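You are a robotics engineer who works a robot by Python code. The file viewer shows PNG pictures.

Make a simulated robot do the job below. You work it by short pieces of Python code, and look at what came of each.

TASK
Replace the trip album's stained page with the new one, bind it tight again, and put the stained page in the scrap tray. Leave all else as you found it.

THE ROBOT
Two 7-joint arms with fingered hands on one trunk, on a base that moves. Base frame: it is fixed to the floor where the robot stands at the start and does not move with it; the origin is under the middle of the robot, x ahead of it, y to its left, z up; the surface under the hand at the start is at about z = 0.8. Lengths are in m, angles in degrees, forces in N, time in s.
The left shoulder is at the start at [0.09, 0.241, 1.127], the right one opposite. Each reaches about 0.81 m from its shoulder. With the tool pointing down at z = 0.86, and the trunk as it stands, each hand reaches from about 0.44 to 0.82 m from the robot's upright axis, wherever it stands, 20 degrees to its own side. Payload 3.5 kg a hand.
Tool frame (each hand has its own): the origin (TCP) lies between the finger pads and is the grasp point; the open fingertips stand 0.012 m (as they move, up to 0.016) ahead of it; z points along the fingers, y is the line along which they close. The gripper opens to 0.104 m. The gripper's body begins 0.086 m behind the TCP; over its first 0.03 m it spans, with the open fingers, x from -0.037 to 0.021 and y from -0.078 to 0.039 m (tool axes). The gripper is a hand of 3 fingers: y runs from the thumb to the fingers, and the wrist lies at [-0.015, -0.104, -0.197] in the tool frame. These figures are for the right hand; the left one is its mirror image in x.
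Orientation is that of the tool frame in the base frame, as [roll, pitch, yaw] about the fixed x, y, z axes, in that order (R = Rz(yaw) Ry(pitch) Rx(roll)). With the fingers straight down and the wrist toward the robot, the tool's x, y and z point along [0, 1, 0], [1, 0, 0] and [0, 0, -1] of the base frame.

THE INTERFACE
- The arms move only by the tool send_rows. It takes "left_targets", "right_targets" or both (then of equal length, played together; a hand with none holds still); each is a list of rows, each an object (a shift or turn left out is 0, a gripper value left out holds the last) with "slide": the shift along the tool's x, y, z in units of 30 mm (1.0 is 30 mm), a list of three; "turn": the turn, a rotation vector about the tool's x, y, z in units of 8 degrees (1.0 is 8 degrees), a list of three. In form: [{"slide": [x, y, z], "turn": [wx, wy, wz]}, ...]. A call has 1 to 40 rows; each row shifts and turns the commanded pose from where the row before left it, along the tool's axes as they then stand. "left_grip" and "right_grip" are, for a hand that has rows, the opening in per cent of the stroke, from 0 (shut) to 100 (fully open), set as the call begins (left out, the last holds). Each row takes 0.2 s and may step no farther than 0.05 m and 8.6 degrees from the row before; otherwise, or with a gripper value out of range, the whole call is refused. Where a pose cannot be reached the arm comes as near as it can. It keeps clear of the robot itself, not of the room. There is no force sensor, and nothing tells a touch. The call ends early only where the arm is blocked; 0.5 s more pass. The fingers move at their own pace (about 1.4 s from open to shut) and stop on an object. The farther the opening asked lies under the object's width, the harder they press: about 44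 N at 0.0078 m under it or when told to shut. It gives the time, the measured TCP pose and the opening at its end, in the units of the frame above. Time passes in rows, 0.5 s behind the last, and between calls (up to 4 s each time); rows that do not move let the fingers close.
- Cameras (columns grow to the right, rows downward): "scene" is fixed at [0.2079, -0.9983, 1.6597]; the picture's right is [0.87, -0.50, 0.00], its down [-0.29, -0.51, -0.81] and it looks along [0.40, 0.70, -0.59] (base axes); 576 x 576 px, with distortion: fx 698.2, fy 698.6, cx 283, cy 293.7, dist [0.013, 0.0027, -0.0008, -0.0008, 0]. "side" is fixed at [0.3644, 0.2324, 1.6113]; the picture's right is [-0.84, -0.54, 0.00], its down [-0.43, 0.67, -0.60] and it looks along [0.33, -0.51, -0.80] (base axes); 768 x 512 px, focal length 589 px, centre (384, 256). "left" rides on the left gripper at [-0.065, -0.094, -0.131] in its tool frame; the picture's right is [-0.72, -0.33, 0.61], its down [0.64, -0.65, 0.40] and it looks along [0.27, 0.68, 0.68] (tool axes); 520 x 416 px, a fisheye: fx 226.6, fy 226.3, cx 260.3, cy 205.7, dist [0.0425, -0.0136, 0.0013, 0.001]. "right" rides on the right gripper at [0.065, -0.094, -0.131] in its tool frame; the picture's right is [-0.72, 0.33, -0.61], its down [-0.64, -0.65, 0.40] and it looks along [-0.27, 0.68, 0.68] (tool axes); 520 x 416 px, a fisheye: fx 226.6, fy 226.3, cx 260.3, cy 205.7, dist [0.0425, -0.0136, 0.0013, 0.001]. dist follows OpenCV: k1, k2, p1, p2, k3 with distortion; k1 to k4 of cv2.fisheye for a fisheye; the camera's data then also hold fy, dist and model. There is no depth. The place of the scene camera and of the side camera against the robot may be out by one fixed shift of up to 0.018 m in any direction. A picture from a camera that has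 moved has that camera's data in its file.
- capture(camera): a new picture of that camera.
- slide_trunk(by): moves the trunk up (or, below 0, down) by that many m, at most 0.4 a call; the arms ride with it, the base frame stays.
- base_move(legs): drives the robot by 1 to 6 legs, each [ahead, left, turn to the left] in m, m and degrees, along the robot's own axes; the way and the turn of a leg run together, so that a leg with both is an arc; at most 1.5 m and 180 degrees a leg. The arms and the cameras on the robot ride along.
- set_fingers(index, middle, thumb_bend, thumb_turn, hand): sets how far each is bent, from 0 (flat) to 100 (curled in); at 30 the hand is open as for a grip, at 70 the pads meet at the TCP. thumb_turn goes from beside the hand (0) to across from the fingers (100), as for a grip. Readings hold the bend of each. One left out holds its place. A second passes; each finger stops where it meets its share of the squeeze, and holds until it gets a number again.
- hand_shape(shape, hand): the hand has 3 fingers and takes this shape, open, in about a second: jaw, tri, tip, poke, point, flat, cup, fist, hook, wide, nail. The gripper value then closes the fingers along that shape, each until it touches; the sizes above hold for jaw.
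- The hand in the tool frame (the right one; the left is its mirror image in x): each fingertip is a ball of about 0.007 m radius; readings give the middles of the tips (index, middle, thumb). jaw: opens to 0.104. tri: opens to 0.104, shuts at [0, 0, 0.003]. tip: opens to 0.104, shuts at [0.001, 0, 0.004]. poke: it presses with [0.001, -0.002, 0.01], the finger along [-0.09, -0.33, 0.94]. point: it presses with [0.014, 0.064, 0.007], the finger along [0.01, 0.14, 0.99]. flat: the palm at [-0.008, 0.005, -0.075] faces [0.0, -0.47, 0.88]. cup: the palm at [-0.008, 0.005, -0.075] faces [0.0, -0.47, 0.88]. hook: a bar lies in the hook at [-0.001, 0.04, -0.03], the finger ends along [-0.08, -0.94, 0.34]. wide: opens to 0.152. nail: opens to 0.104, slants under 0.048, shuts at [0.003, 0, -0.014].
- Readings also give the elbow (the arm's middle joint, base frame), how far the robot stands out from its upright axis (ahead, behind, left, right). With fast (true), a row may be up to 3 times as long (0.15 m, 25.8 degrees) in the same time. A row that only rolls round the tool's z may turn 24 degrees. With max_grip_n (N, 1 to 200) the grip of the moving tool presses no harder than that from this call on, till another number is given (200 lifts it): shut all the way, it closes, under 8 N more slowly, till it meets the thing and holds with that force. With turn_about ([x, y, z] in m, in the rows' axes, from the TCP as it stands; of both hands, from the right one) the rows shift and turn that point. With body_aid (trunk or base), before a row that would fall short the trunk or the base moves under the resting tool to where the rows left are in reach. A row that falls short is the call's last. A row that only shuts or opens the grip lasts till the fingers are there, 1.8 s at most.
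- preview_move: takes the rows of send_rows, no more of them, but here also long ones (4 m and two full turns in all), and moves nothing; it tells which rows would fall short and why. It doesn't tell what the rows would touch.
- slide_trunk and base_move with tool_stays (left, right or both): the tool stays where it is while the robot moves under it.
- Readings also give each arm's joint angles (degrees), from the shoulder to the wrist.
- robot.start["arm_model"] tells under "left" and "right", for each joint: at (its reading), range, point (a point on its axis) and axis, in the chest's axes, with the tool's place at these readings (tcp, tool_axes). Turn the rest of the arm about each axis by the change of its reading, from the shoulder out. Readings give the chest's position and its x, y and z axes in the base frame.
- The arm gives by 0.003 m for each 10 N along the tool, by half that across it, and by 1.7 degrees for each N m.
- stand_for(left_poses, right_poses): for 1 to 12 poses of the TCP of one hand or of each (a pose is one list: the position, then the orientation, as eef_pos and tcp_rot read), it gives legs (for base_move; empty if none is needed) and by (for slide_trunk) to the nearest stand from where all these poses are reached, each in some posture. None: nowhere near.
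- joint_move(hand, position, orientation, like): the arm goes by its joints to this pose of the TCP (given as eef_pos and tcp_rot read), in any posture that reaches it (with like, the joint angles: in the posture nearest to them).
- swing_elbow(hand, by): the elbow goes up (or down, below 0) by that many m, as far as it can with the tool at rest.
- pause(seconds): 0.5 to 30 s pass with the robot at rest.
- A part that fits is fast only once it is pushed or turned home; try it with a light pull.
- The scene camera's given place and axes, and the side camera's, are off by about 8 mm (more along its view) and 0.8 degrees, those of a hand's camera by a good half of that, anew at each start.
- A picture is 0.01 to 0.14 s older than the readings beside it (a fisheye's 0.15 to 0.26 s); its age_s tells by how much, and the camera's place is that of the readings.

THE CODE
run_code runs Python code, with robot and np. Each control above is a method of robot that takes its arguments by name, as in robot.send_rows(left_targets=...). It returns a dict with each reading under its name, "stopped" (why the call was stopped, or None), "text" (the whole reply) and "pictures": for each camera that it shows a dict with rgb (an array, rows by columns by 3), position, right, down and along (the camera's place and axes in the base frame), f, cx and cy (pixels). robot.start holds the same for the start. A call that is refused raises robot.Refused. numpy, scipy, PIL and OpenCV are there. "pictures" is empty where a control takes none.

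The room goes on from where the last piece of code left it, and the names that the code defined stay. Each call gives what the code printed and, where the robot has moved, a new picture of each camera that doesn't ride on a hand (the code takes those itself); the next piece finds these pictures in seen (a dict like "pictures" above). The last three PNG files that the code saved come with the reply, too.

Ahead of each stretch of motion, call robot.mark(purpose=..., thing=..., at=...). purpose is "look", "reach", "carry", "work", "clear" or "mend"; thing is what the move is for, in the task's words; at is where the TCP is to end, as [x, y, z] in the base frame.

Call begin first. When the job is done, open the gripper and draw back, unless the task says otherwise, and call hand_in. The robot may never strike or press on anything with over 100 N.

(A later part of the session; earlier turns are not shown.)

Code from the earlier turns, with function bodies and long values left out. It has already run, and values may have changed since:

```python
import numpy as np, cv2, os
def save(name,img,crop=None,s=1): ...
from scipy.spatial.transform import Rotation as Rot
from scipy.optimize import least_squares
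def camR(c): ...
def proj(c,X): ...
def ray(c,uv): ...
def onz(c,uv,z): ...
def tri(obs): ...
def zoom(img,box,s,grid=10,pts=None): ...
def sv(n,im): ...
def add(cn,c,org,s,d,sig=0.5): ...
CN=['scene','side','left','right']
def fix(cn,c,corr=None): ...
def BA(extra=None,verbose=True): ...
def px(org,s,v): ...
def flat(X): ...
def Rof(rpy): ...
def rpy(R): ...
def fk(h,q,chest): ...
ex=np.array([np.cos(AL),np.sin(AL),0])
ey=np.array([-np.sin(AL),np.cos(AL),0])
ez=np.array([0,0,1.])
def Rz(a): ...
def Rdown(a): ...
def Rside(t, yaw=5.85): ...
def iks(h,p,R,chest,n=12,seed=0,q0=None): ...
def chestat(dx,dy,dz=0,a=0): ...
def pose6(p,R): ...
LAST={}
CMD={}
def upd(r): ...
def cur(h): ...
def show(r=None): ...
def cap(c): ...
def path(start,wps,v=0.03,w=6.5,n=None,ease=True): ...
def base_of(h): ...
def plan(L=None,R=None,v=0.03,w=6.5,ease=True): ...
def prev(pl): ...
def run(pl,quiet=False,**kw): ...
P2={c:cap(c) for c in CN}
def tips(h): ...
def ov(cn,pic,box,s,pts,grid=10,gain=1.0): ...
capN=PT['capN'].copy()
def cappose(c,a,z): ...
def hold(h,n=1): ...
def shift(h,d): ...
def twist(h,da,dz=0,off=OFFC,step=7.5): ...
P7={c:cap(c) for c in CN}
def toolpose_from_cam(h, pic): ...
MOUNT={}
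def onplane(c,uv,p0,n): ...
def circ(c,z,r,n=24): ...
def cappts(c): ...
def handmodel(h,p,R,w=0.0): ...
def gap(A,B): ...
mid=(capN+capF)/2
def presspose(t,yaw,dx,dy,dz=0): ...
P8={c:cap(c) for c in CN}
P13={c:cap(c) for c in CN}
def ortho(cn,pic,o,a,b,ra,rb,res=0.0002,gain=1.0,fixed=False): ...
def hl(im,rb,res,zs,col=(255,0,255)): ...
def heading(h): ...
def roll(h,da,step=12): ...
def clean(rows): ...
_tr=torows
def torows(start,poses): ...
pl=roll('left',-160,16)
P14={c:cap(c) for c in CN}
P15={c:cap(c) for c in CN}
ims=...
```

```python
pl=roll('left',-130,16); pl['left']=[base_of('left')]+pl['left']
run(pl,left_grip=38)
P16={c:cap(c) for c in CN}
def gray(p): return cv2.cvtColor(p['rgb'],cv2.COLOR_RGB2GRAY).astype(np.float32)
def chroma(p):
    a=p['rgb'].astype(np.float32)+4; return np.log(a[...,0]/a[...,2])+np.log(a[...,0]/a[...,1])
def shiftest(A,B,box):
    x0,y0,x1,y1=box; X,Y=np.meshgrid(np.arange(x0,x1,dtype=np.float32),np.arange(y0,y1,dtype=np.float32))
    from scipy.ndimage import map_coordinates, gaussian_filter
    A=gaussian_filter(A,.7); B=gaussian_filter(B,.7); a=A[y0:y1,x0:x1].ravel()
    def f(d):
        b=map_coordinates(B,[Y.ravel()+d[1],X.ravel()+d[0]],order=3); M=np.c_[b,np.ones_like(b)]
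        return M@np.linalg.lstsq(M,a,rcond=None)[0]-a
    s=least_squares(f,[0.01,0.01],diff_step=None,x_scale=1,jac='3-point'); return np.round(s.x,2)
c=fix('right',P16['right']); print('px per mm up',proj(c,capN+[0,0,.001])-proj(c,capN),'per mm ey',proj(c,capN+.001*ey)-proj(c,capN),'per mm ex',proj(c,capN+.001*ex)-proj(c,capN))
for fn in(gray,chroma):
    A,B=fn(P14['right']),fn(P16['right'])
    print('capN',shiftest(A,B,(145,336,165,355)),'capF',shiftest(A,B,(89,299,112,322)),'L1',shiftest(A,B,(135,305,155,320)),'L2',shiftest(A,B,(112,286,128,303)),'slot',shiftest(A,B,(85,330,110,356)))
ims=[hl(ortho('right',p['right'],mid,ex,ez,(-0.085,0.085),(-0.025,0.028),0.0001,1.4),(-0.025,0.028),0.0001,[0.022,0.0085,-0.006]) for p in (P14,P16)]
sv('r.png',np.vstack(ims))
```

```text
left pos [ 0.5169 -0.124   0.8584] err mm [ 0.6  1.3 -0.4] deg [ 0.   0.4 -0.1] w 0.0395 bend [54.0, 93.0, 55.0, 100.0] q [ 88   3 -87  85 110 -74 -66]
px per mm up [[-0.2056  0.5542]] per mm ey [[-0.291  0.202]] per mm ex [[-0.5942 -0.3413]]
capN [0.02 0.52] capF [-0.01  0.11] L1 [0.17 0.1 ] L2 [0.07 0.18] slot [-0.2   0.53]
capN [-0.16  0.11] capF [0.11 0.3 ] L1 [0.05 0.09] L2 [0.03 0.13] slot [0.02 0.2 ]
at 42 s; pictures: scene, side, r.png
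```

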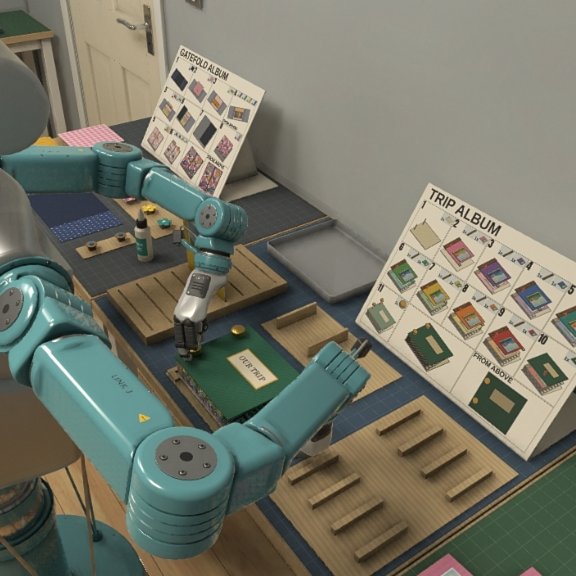

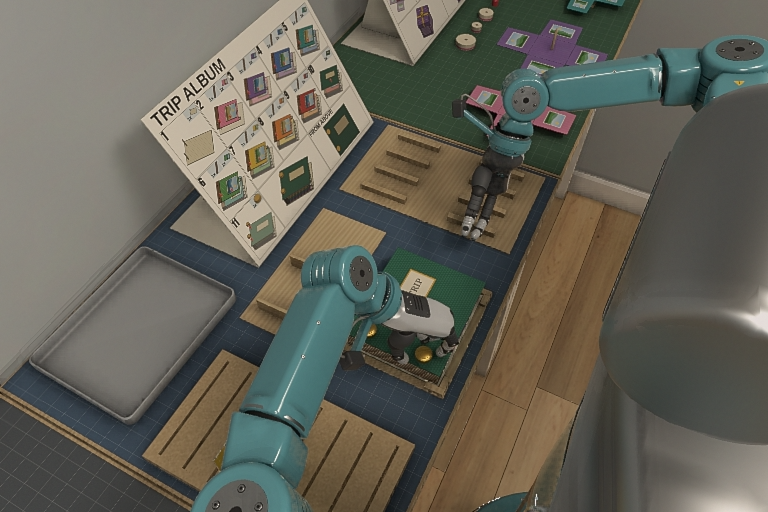

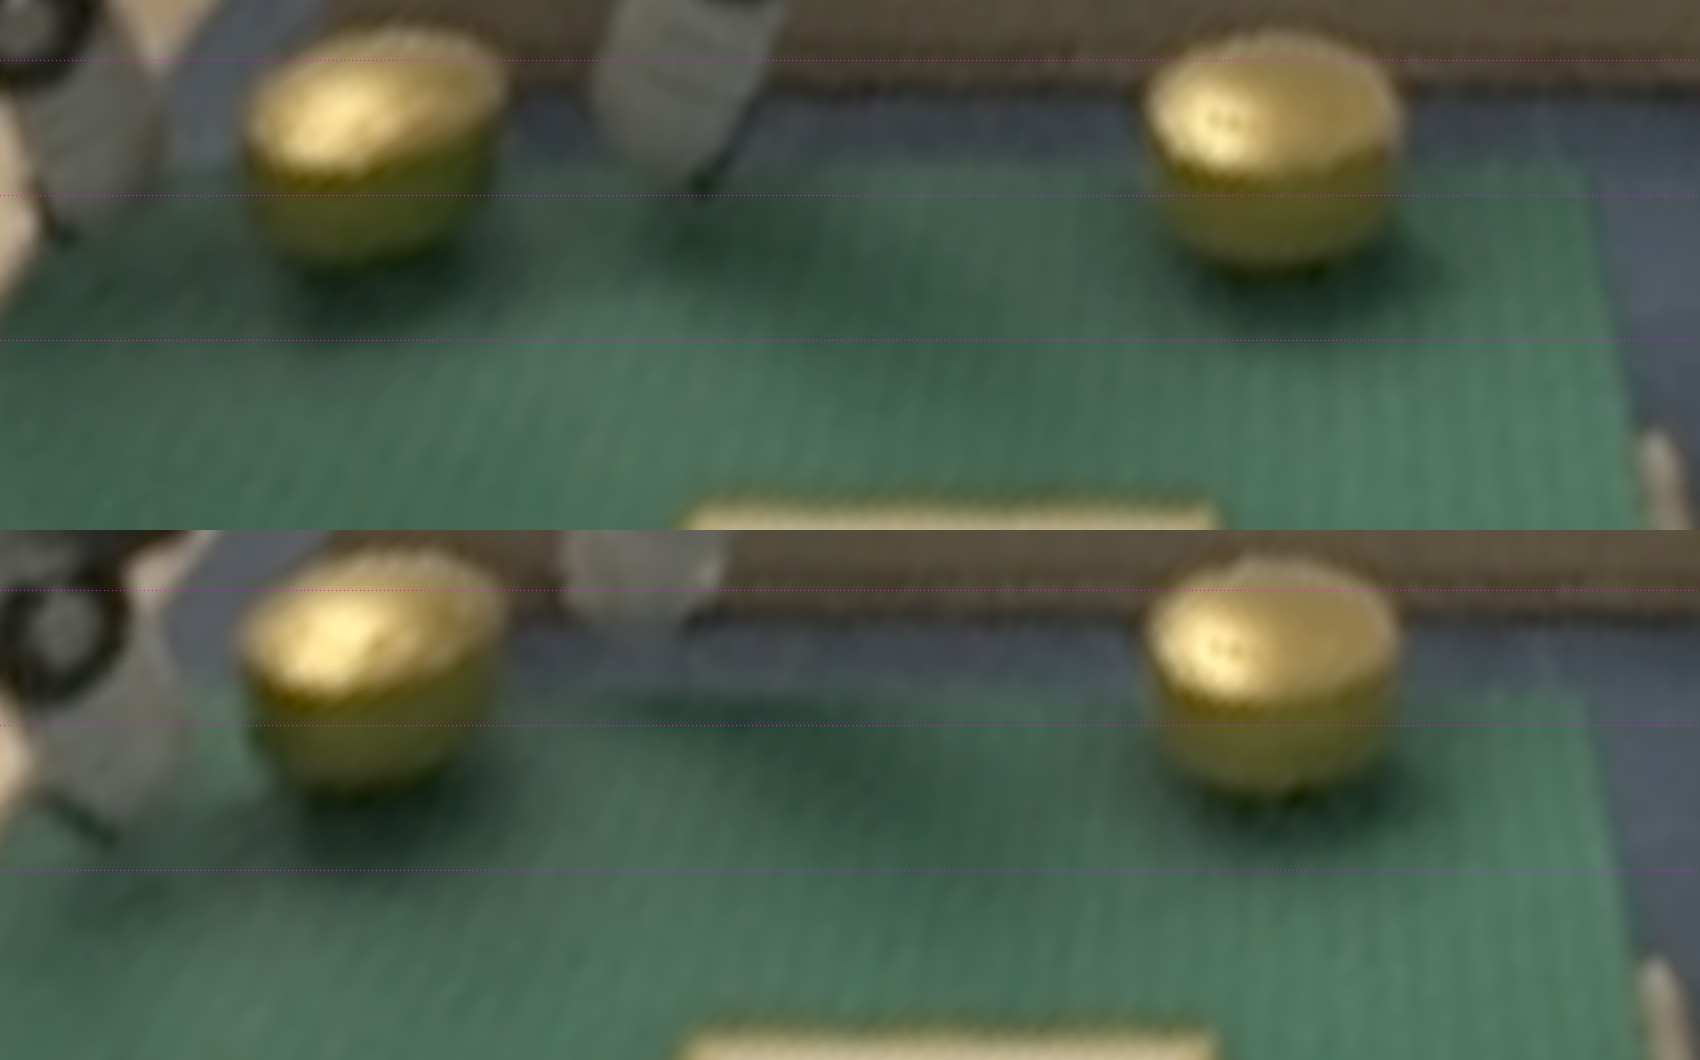

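```python
from scipy import ndimage as ndi
def capblob(cn,pic,guess):
    c=fix(cn,pic); a=pic['rgb'].astype(np.float32)+3
    m=(a[...,0]/a[...,2]>1.9)&(a[...,0]/a[...,1]>0.85)|((a[...,0]>200)&(a[...,1]>170)&(a[...,0]/a[...,2]>1.2))
    u=proj(c,guess)[0]; Y,X=np.mgrid[:m.shape[0],:m.shape[1]]
    rad=c['f']*0.018/np.linalg.norm(c['position']-guess)
    m&=(X-u[0])**2+(Y-u[1])**2<rad**2
    m=ndi.binary_fill_holes(ndi.binary_opening(m,iterations=1)); lab,n=ndi.label(m)
    k=1+np.argmax(ndi.sum(m,lab,range(1,n+1))); m=lab==k
    uv=np.array([X[m].mean(),Y[m].mean()]); return onz(c,uv,guess[2]),uv,m.sum()
for nm,p in(('P2',P2),('P7',P7),('P8',P8),('P14',P14),('P16',P16)):
    X,uv,n=capblob('left',p['left'],np.array([capN[0],capN[1],0.8542])); tp,tR=toolpose_from_cam('left',p['left'])
    print(nm,X,uv,n,'in tool',tR.T@(X-tp),'tcp',tp)
print(heading('left')); prev(roll('left',-35,16))
```

```text
P2 [ 0.516  -0.1279  0.8542] [299.4139 248.2377] 488 in tool [-0.0048  0.0012  0.0517] tcp [ 0.5208 -0.1296  0.9058]
P7 [ 0.5167 -0.1272  0.8542] [268.6329 241.9148] 681 in tool [ 0.0012 -0.0024  0.0065] tcp [ 0.5151 -0.1294  0.8607]
P8 [ 0.5164 -0.127   0.8542] [268.9897 238.094 ] 681 in tool [-0.0014 -0.0013  0.0044] tcp [ 0.5172 -0.1288  0.8586]
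P14 [ 0.5161 -0.127   0.8542] [267.3055 239.9787] 658 in tool [ 0.0015 -0.0003  0.0062] tcp [ 0.5155 -0.1257  0.8604]
P16 [ 0.5155 -0.1274  0.8542] [267.4233 238.296 ] 652 in tool [0.0009 0.0012 0.0066] tcp [ 0.5158 -0.1259  0.8608]
-137.00000000000003
3 rows: every row is in reach
left fingertips at the last pose, as now bent (base frame): [[0.489, -0.129, 0.855], [0.522, -0.133, 0.906], [0.544, -0.12, 0.856]]
at 42 s; pictures: scene, side
```

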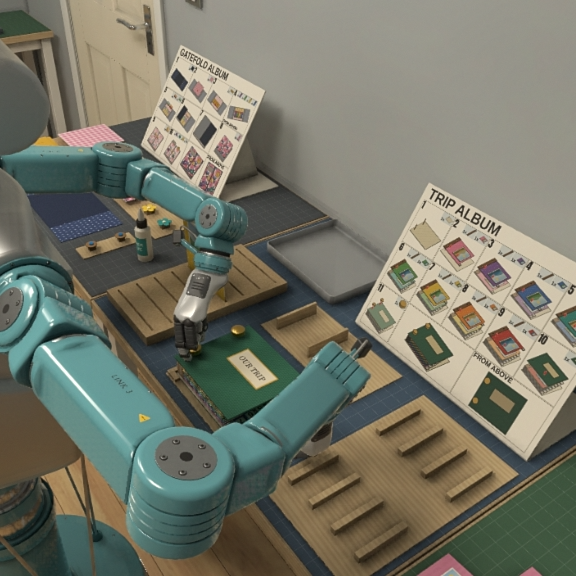

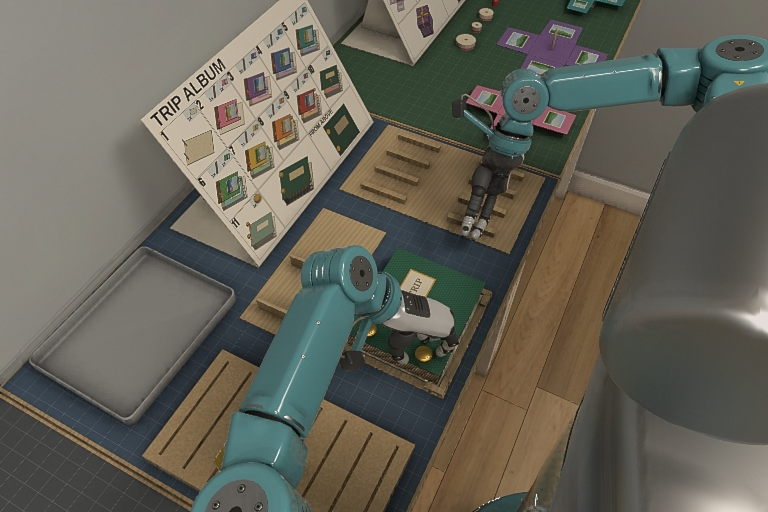

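```python
MOUNT['left']=(MOUNT['left'][0],np.array([-0.065,-0.094,-0.131])); MOUNT['right']=(MOUNT['right'][0],np.array([0.065,-0.094,-0.131]))
LOG=[]
def snap():
    Pp={c:cap(c) for c in CN}
    for h in('left','right'):
        tp,tR=toolpose_from_cam(h,Pp[h]); b=base_of(h)
        LOG.append((h,tp,tR,b,cur(h)))
        print(h,'cam-cmd mm',np.round((tp-b[0])*1000,1),np.round(np.degrees(Rot.from_matrix(tR@b[1].T).as_rotvec()),2),end=' | ')
    print(); Pp['tips']={h:np.array(LAST[h+'_fingertips']) for h in('left','right')}; Pp['cmd']=dict(CMD)
    return Pp
def screwrows(h,da,dz,step=8.3):
    p,R=base_of(h); n=int(np.ceil(abs(da)/step))
    return {h:[(p+[0,0,dz*i/n],Rz(da*i/n)@R) for i in range(1,n+1)]}
cN=np.array([0.5147,-0.1272,0.8575])
run(plan(L=[(cN,Rdown(-172))],w=8,ease=False))
run(hold('left'),left_grip=0,max_grip_n=18); print(LAST['left_fingertips'])
run(roll('left',165,11)); print(LAST['left_fingertips'])
P17=snap()
run(plan(L=[shift('left',[0,0,0.003])],v=0.002,ease=False))
P18=snap()
def capview(*ps):
    sv('r.png',np.vstack([hl(ortho('right',p['right'],mid,ex,ez,(-0.085,0.085),(-0.02,0.034),0.0001,1.4),(-0.02,0.034),0.0001,[0.025,0.012,0]) for p in ps]))
capview(P16,P17,P18)
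sv('l.png',np.hstack([ov('left',p['left'],(235,165,335,315),8,[]) for p in (P17,P18)]))
```

```text
left pos [ 0.5151 -0.1271  0.8566] err mm [ 0.4  0.1 -0.9] deg [ 0.4  0.4 -0.1] w 0.0395 bend [54.0, 93.0, 55.0, 100.0] q [ 89 -10 -88  67 114 -96 -99]
left pos [ 0.5152 -0.1273  0.8566] err mm [ 0.5 -0.1 -0.9] deg [0.4 0.3 0.2] w 0.017 bend [64.0, 97.0, 63.0, 100.0] q [ 89 -10 -88  67 114 -96 -99]
[[-0.0047, 0.0142, 0.0034], [0.0073, -0.0028, -0.0536], [0.0027, -0.0163, 0.0026]]
left pos [ 0.5149 -0.1242  0.8588] err mm [0.2 3.  1.3] deg [-0.1  0.2  0.3] w 0.0166 bend [63.0, 100.0, 63.0, 100.0] q [  83   -2  -93  118   36 -106   99]
[[-0.0042, 0.0153, 0.0037], [0.0084, -0.0027, -0.0585], [-0.0035, -0.018, 0.0033]]
left cam-cmd mm [0.5 2.6 0.7] [-0.02  0.26  0.31] | right cam-cmd mm [-2.2 -0.5  0.3] [0.06 0.21 0.09] | 
left pos [ 0.5159 -0.125   0.8592] err mm [ 1.2  2.2 -1.3] deg [0.1 0.2 0.3] w 0.0165 bend [63.0, 100.0, 63.0, 99.0] q [  83   -2  -92  118   36 -106   99]
left cam-cmd mm [ 1.3  2.1 -1.8] [0.16 0.16 0.34] | right cam-cmd mm [-0.1 -1.5 -0.2] [0.08 0.24 0.14] |
at 50 s; pictures: scene, side, r.png, l.png
```

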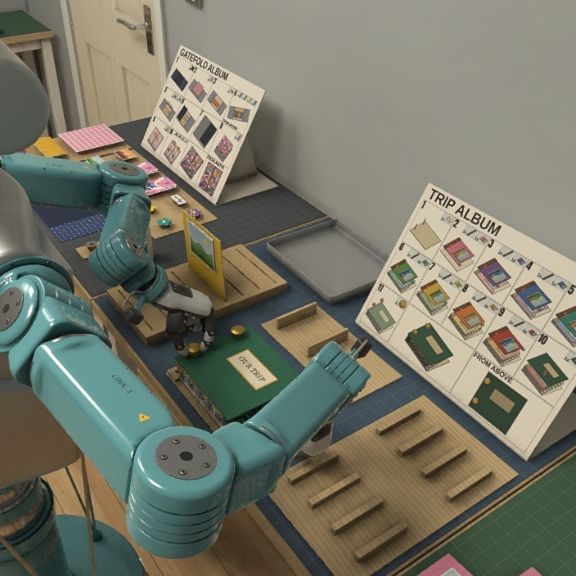

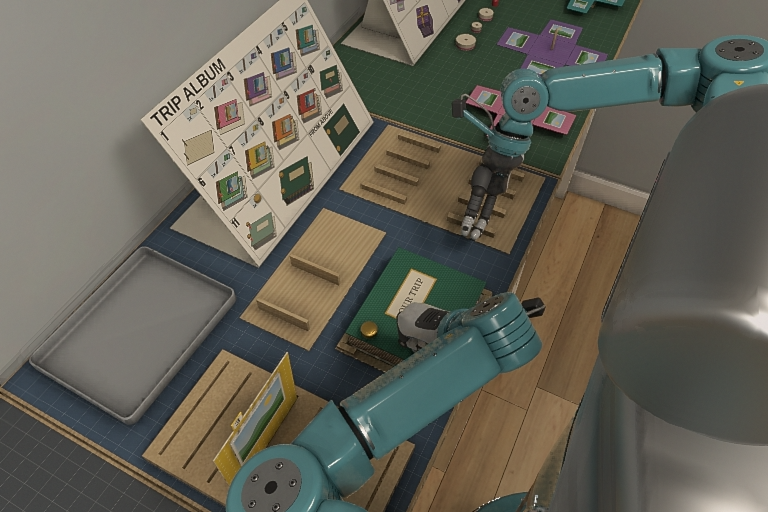

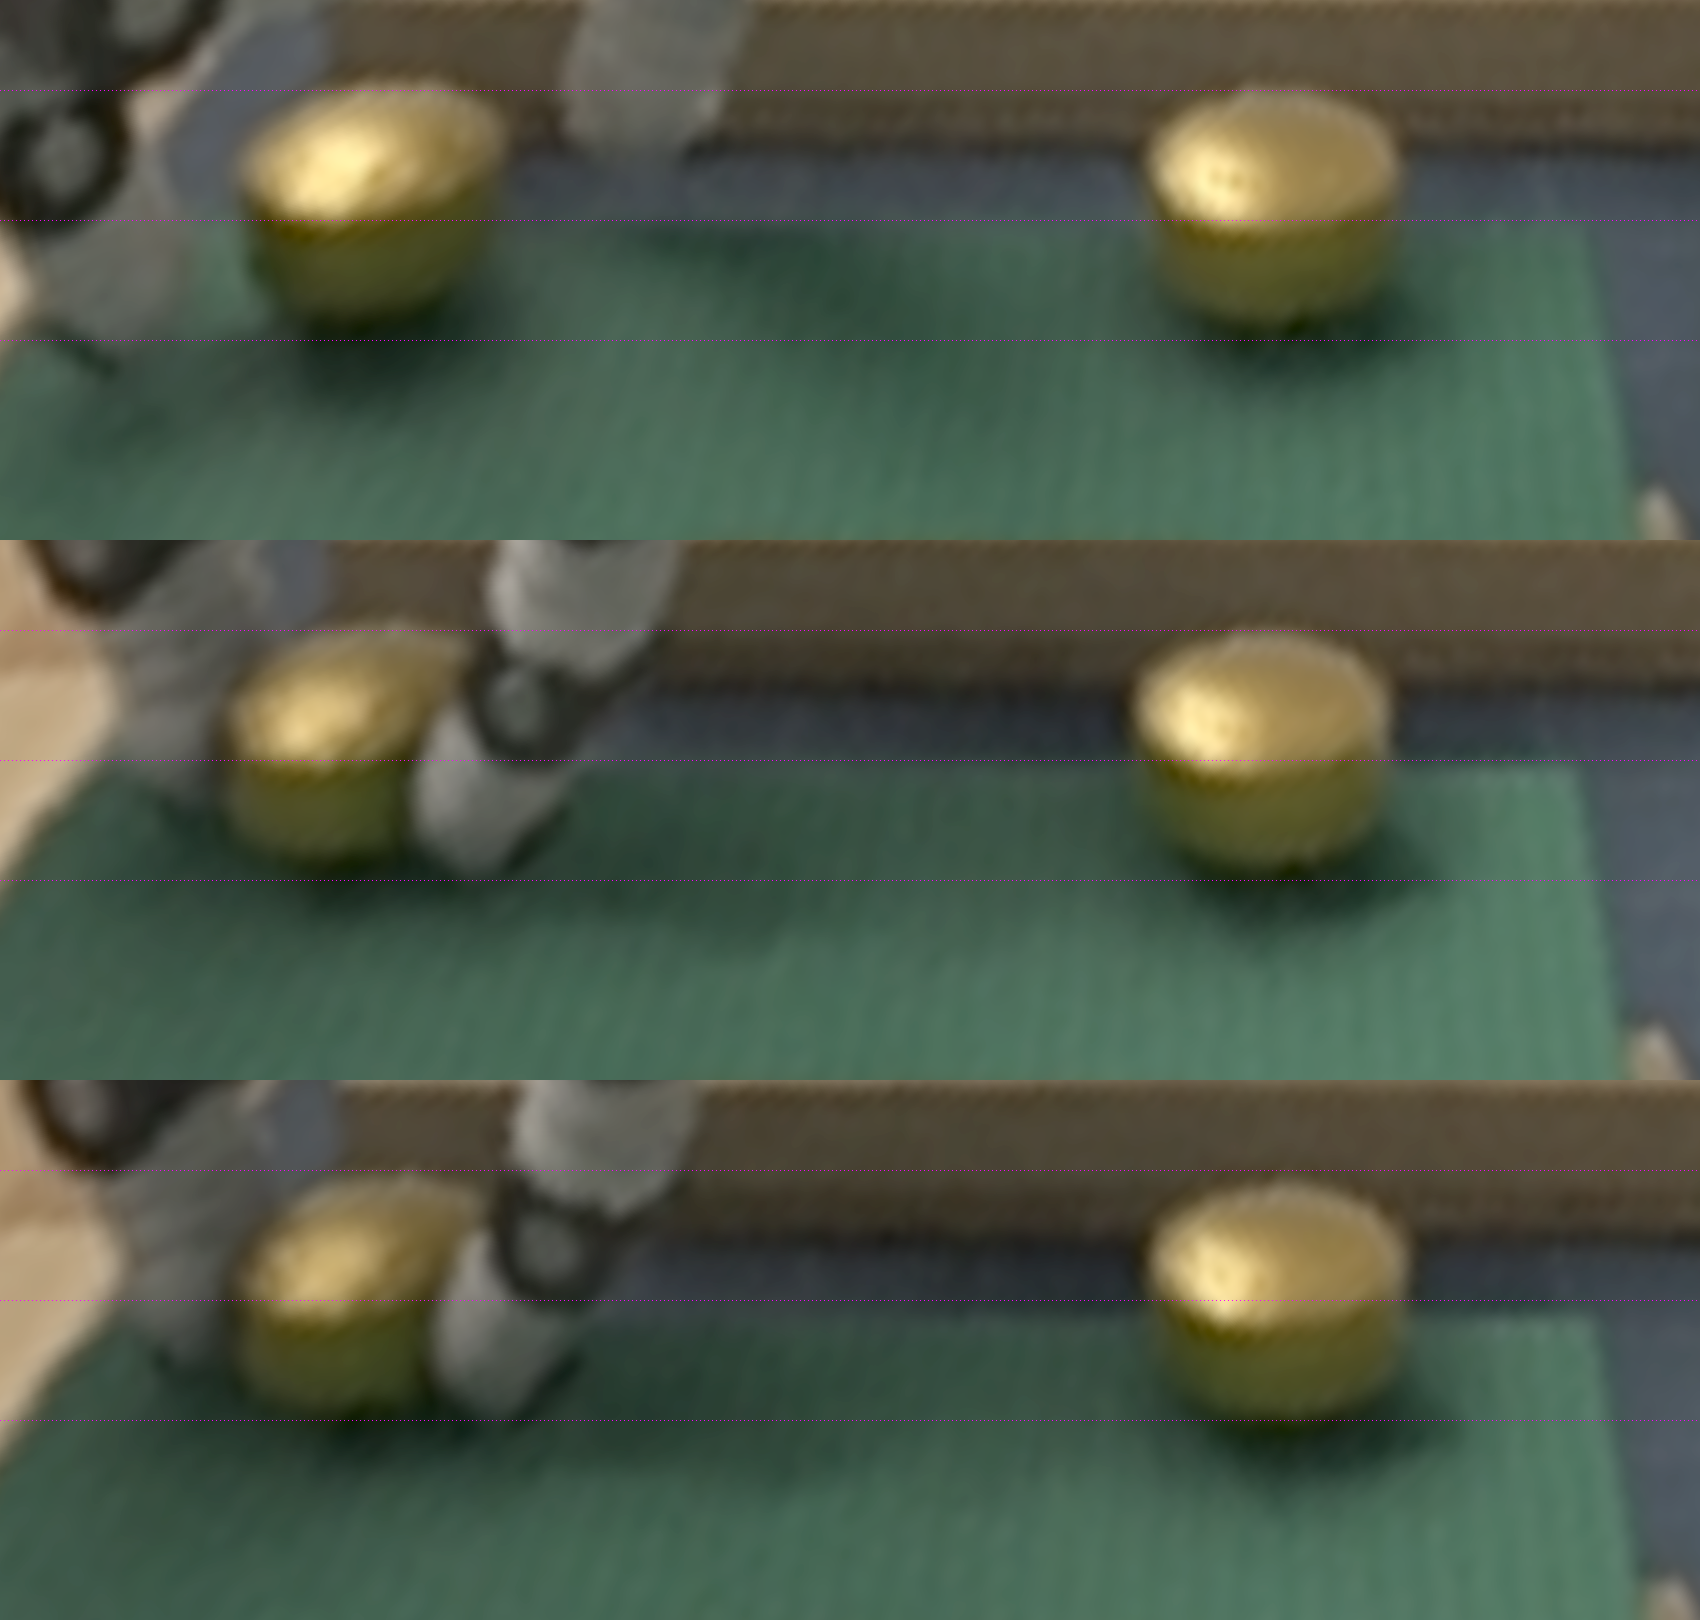

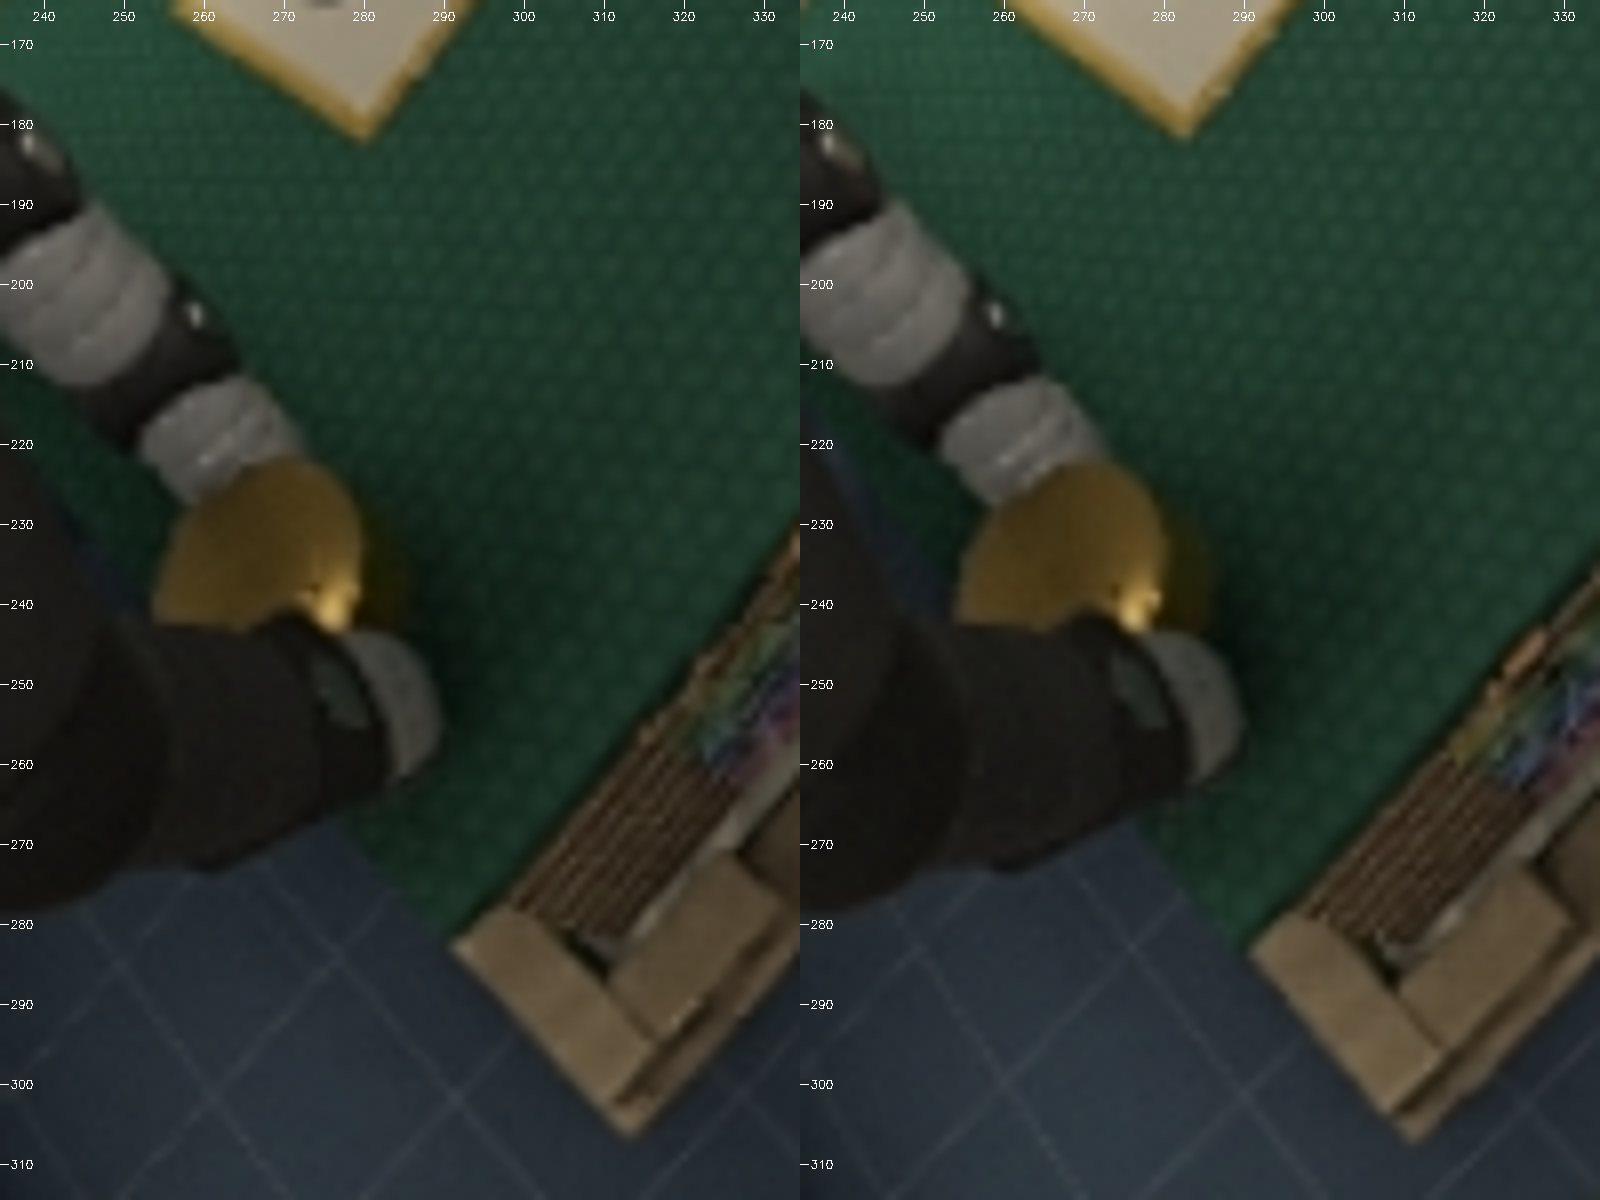

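```python
cN=np.array([0.5155,-0.1265,0.858])
run(plan(L=[(cN,Rdown(-7))],ease=False),left_grip=38)
pl=roll('left',-130,16)
run(pl)
P19=snap()
ref=fix('right',P14['right'])
def fixedview(p): d=dict(ref); d['rgb']=p['right']['rgb']; return d
def capview(*ps):
    sv('r.png',np.vstack([hl(ortho('right',fixedview(p),mid,ex,ez,(-0.085,0.085),(-0.02,0.034),0.0001,1.4,True),(-0.02,0.034),0.0001,[0.025,0.012,0]) for p in ps]))
capview(P14,P16,P19)
for a,b in((P14,P16),(P16,P19),(P14,P19)):
  for fn in(gray,chroma):
    A,B=fn(a['right']),fn(b['right'])
    print('capN',shiftest(A,B,(145,336,165,355)),'capF',shiftest(A,B,(89,299,112,322)),'L1',shiftest(A,B,(135,305,155,320)),'L2',shiftest(A,B,(112,286,128,303)),'slot',shiftest(A,B,(85,330,110,356)))
sv('l.png',np.hstack([ov('left',p['left'],(235,195,335,285),8,[],gain=1.3) for p in (P16,P19)]))
```

```text
left pos [ 0.5158 -0.1271  0.859 ] err mm [ 0.3 -0.6  1. ] deg [0.  0.2 0.2] w 0.0218 bend [61.0, 100.0, 62.0, 99.0] q [  83   -2  -92  118   36 -106   99]
left pos [ 0.516  -0.1272  0.8593] err mm [ 0.5 -0.7  1.3] deg [-0.1  0.4 -0.1] w 0.0384 bend [54.0, 93.0, 55.0, 100.0] q [ 89   3 -89  85 112 -72 -67]
left cam-cmd mm [0.8 0.1 1.5] [-0.06  0.28 -0.08] | right cam-cmd mm [-0.4 -1.6 -0.1] [0.07 0.22 0.15] | 
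capN [0.02 0.52] capF [-0.01  0.11] L1 [0.17 0.1 ] L2 [0.07 0.18] slot [-0.2   0.53]
capN [-0.16  0.11] capF [0.11 0.3 ] L1 [0.05 0.09] L2 [0.03 0.13] slot [0.02 0.2 ]
capN [0.89 0.3 ] capF [0.79 0.33] L1 [0.93 0.15] L2 [0.77 0.09] slot [-0.03 -0.07]
capN [1.11 0.28] capF [0.97 0.36] L1 [0.87 0.14] L2 [0.85 0.12] slot [-0.11  0.03]
capN [0.92 0.83] capF [0.78 0.43] L1 [1.1  0.24] L2 [0.84 0.27] slot [-0.3   0.53]
capN [0.94 0.39] capF [1.08 0.66] L1 [0.91 0.23] L2 [0.87 0.25] slot [-0.1   0.24]
at 53 s; pictures: scene, side, r.png, l.png
```

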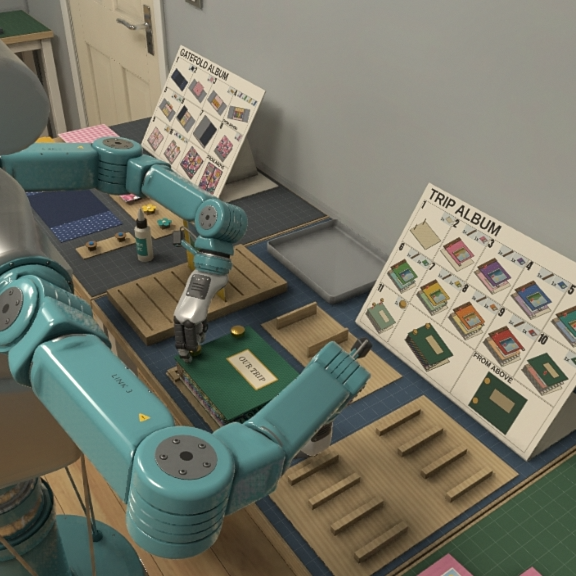

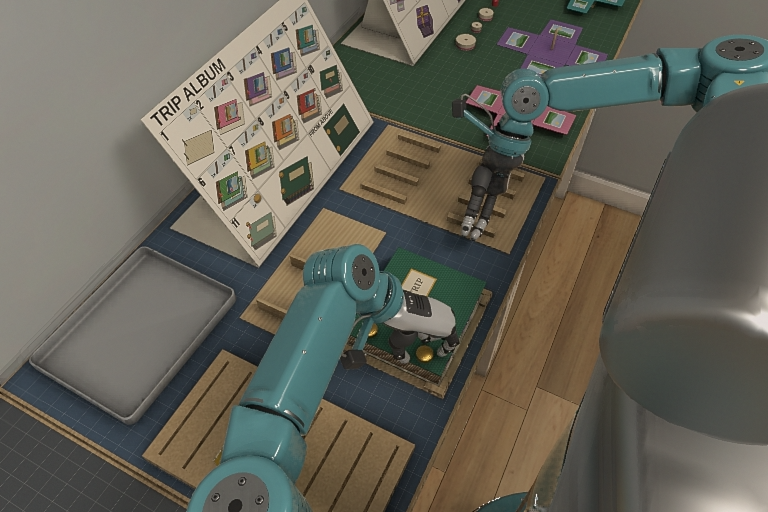

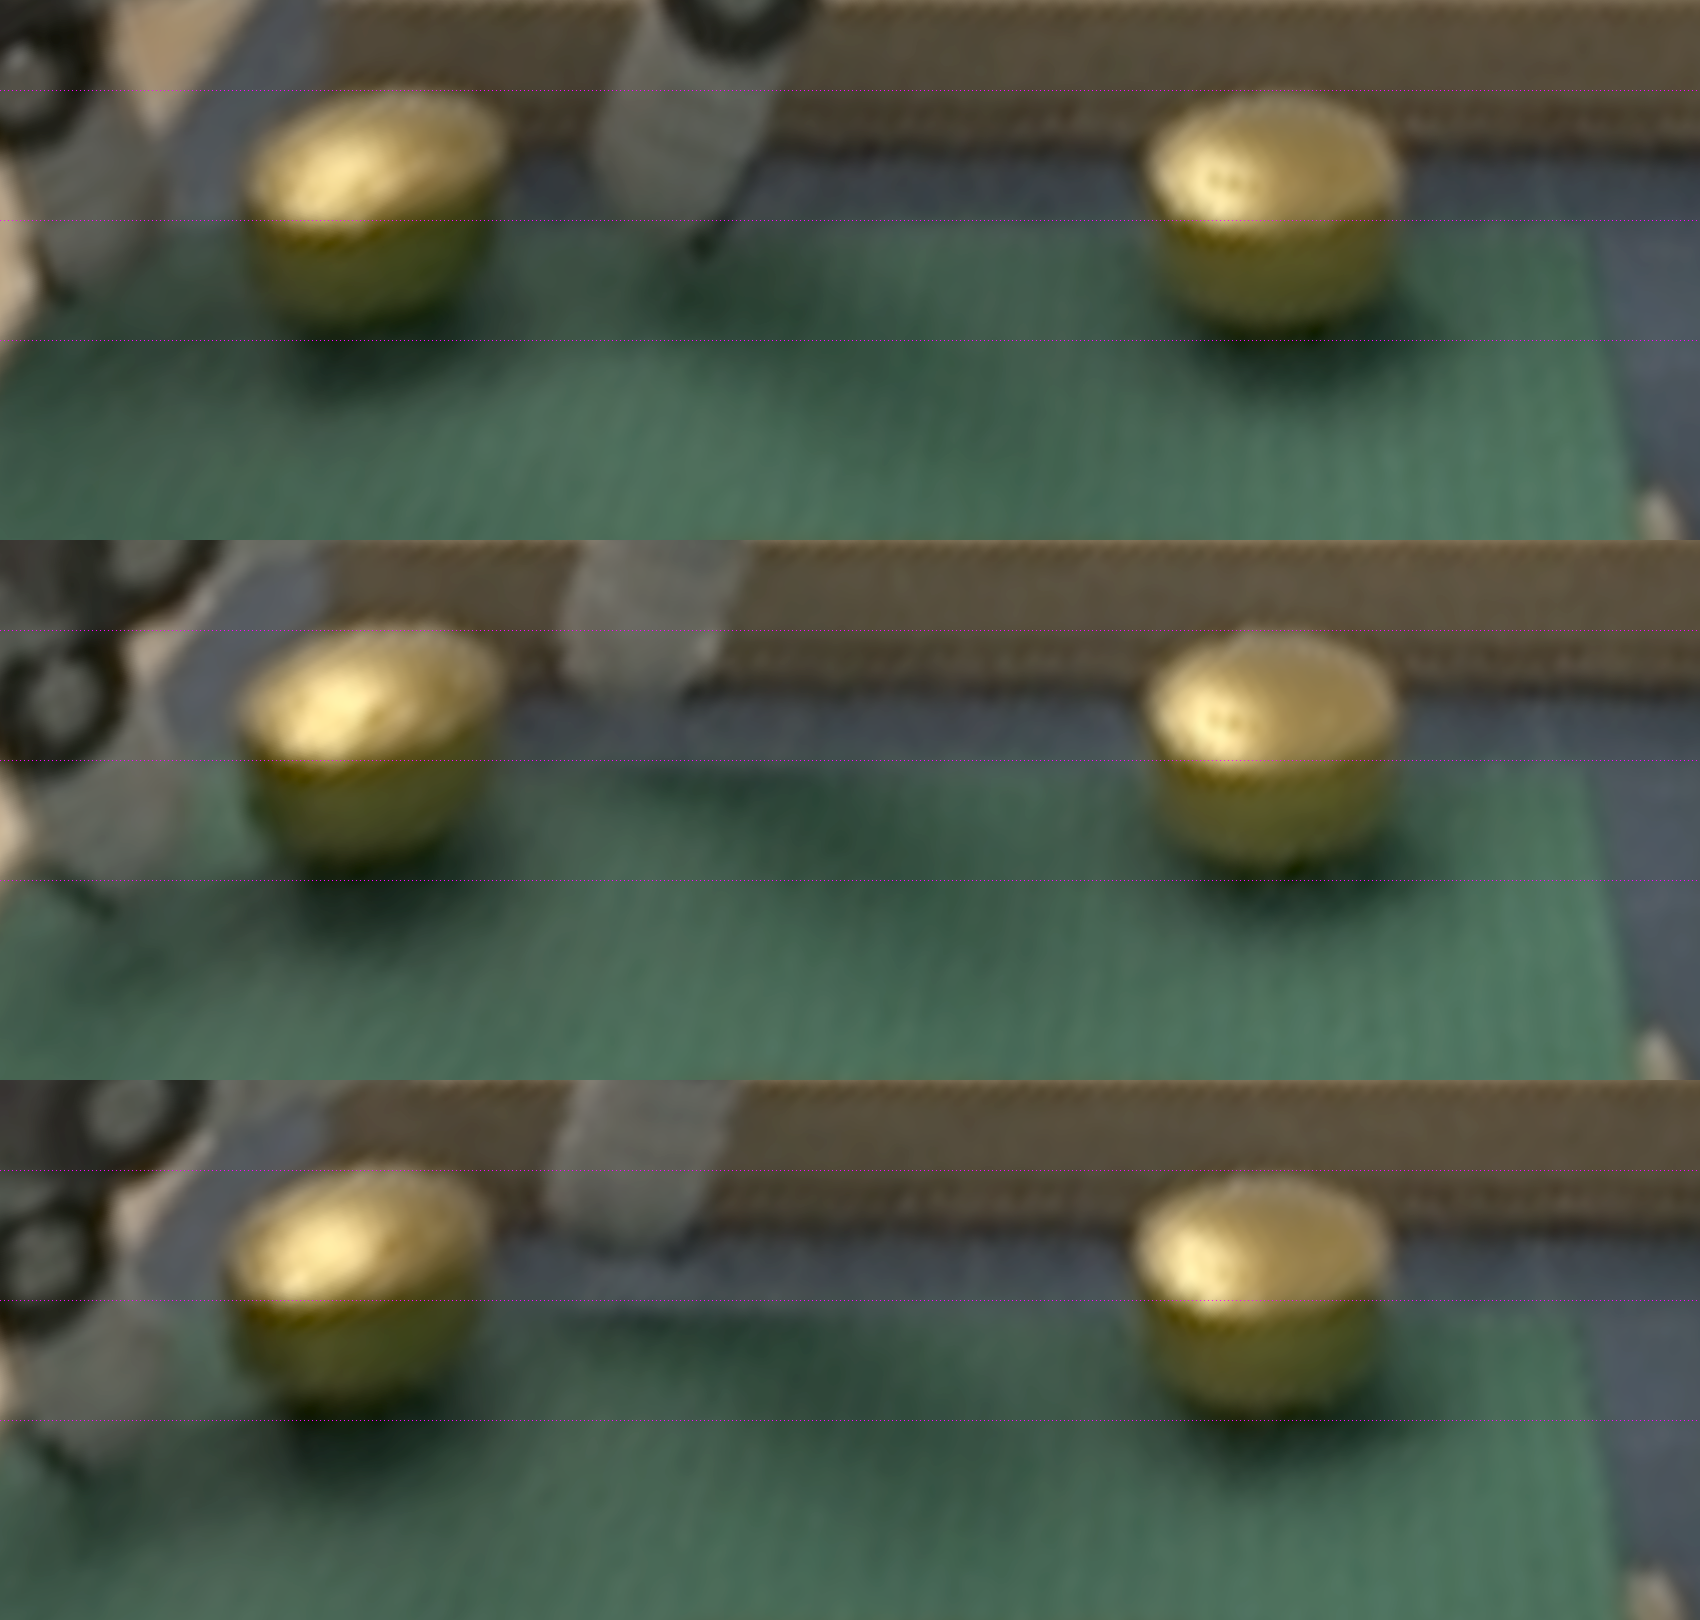

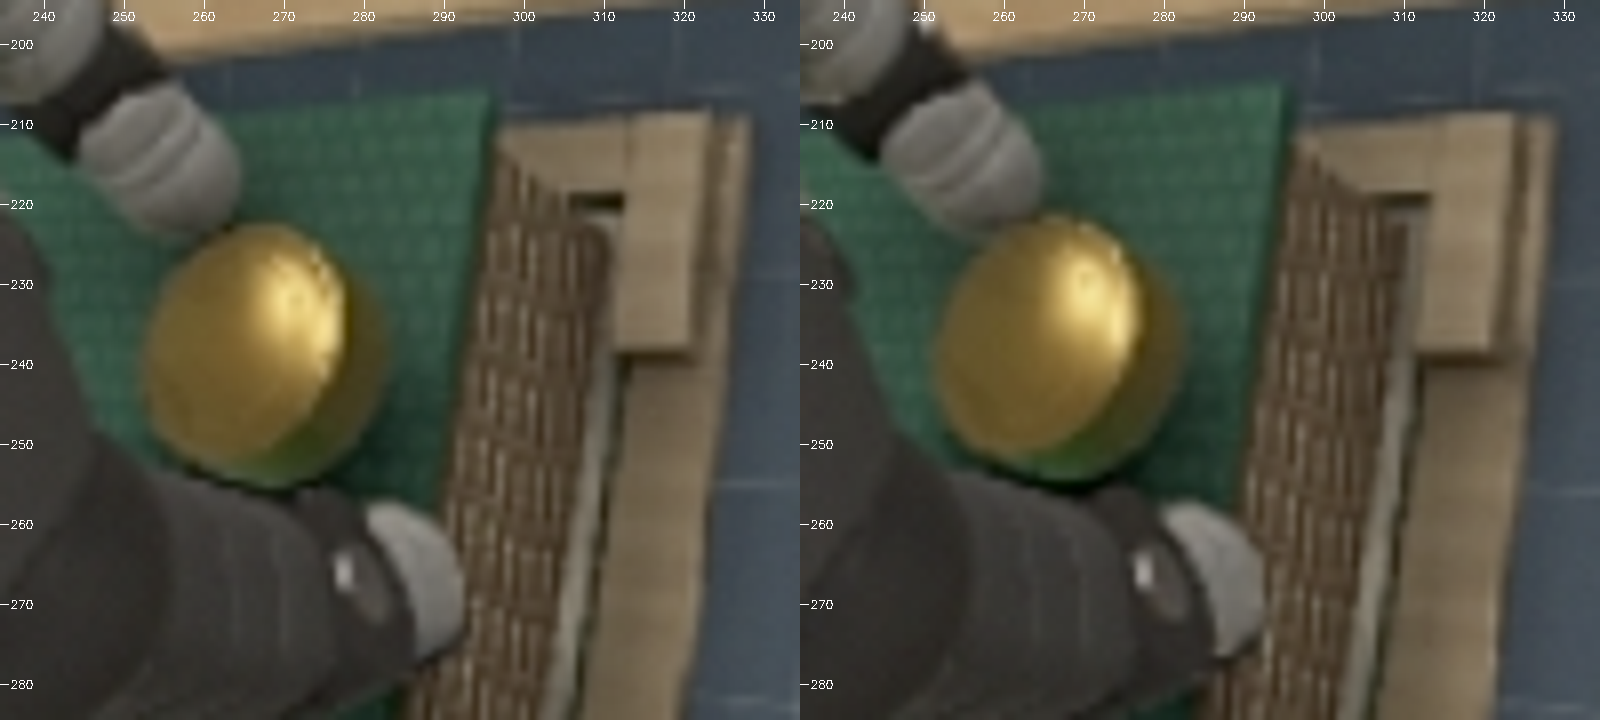

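```python
def captool(p,z=0.8548,g=None):
    g=capN if g is None else g
    X,uv,n=capblob('left',p['left'],np.array([g[0],g[1],z])); tp,tR=toolpose_from_cam('left',p['left']); return tR.T@(X-tp),uv,X
print(captool(P19))
d=captool(P19)[0]; p,R=base_of('left')
run(plan(L=[(p+R@np.array([d[0]+0.0005,d[1]+0.0008,0.0015]),R)],ease=False),left_grip=0,max_grip_n=6)
run(hold('left'),left_grip=0); print(LAST['left_fingertips'])
P20=snap()
run(plan(L=[shift('left',[0,0,0.004])],v=0.002,ease=False)); print(LAST['left_fingertips'])
P21=snap()
capview(P19,P20,P21)
sv('l.png',np.hstack([ov('left',p['left'],(235,195,335,285),8,[],gain=1.3) for p in (P20,P21)]))
```

```text
(array([0.0006, 0.0031, 0.0048]), array([266.6526, 237.5444]), array([ 0.5144, -0.129 ,  0.8548]))
left pos [ 0.5142 -0.1296  0.8566] err mm [0.8 0.4 0.1] deg [0.  0.1 0.1] w 0.0244 bend [60.0, 93.0, 60.0, 100.0] q [ 89   3 -89  85 112 -72 -66]
left pos [ 0.5141 -0.1298  0.8564] err mm [ 0.7  0.2 -0.1] deg [0.  0.1 0.2] w 0.0157 bend [63.0, 95.0, 61.0, 100.0] q [ 89   3 -89  85 112 -72 -66]
[[-0.0002, 0.0142, 0.0057], [0.009, -0.0039, -0.0513], [-0.0002, -0.0207, 0.0029]]
left cam-cmd mm [0.4 1.2 1.2] [-0.03  0.26  0.21] | right cam-cmd mm [-0.4 -1.6 -0. ] [0.1  0.21 0.13] | 
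left pos [ 0.5135 -0.1295  0.8605] err mm [0.1 0.5 0. ] deg [0.  0.1 0.2] w 0.0141 bend [63.0, 100.0, 62.0, 100.0] q [ 89   3 -89  85 112 -72 -66]
[[-0.0002, 0.0142, 0.0057], [0.0076, -0.0022, -0.058], [-0.0002, -0.0207, 0.0029]]
left cam-cmd mm [ 1.1  1.  -0.8] [0.   0.28 0.2 ] | right cam-cmd mm [-0.3 -1.6 -0.1] [0.1  0.22 0.14] |
at 55 s; pictures: scene, side, r.png, l.png
```

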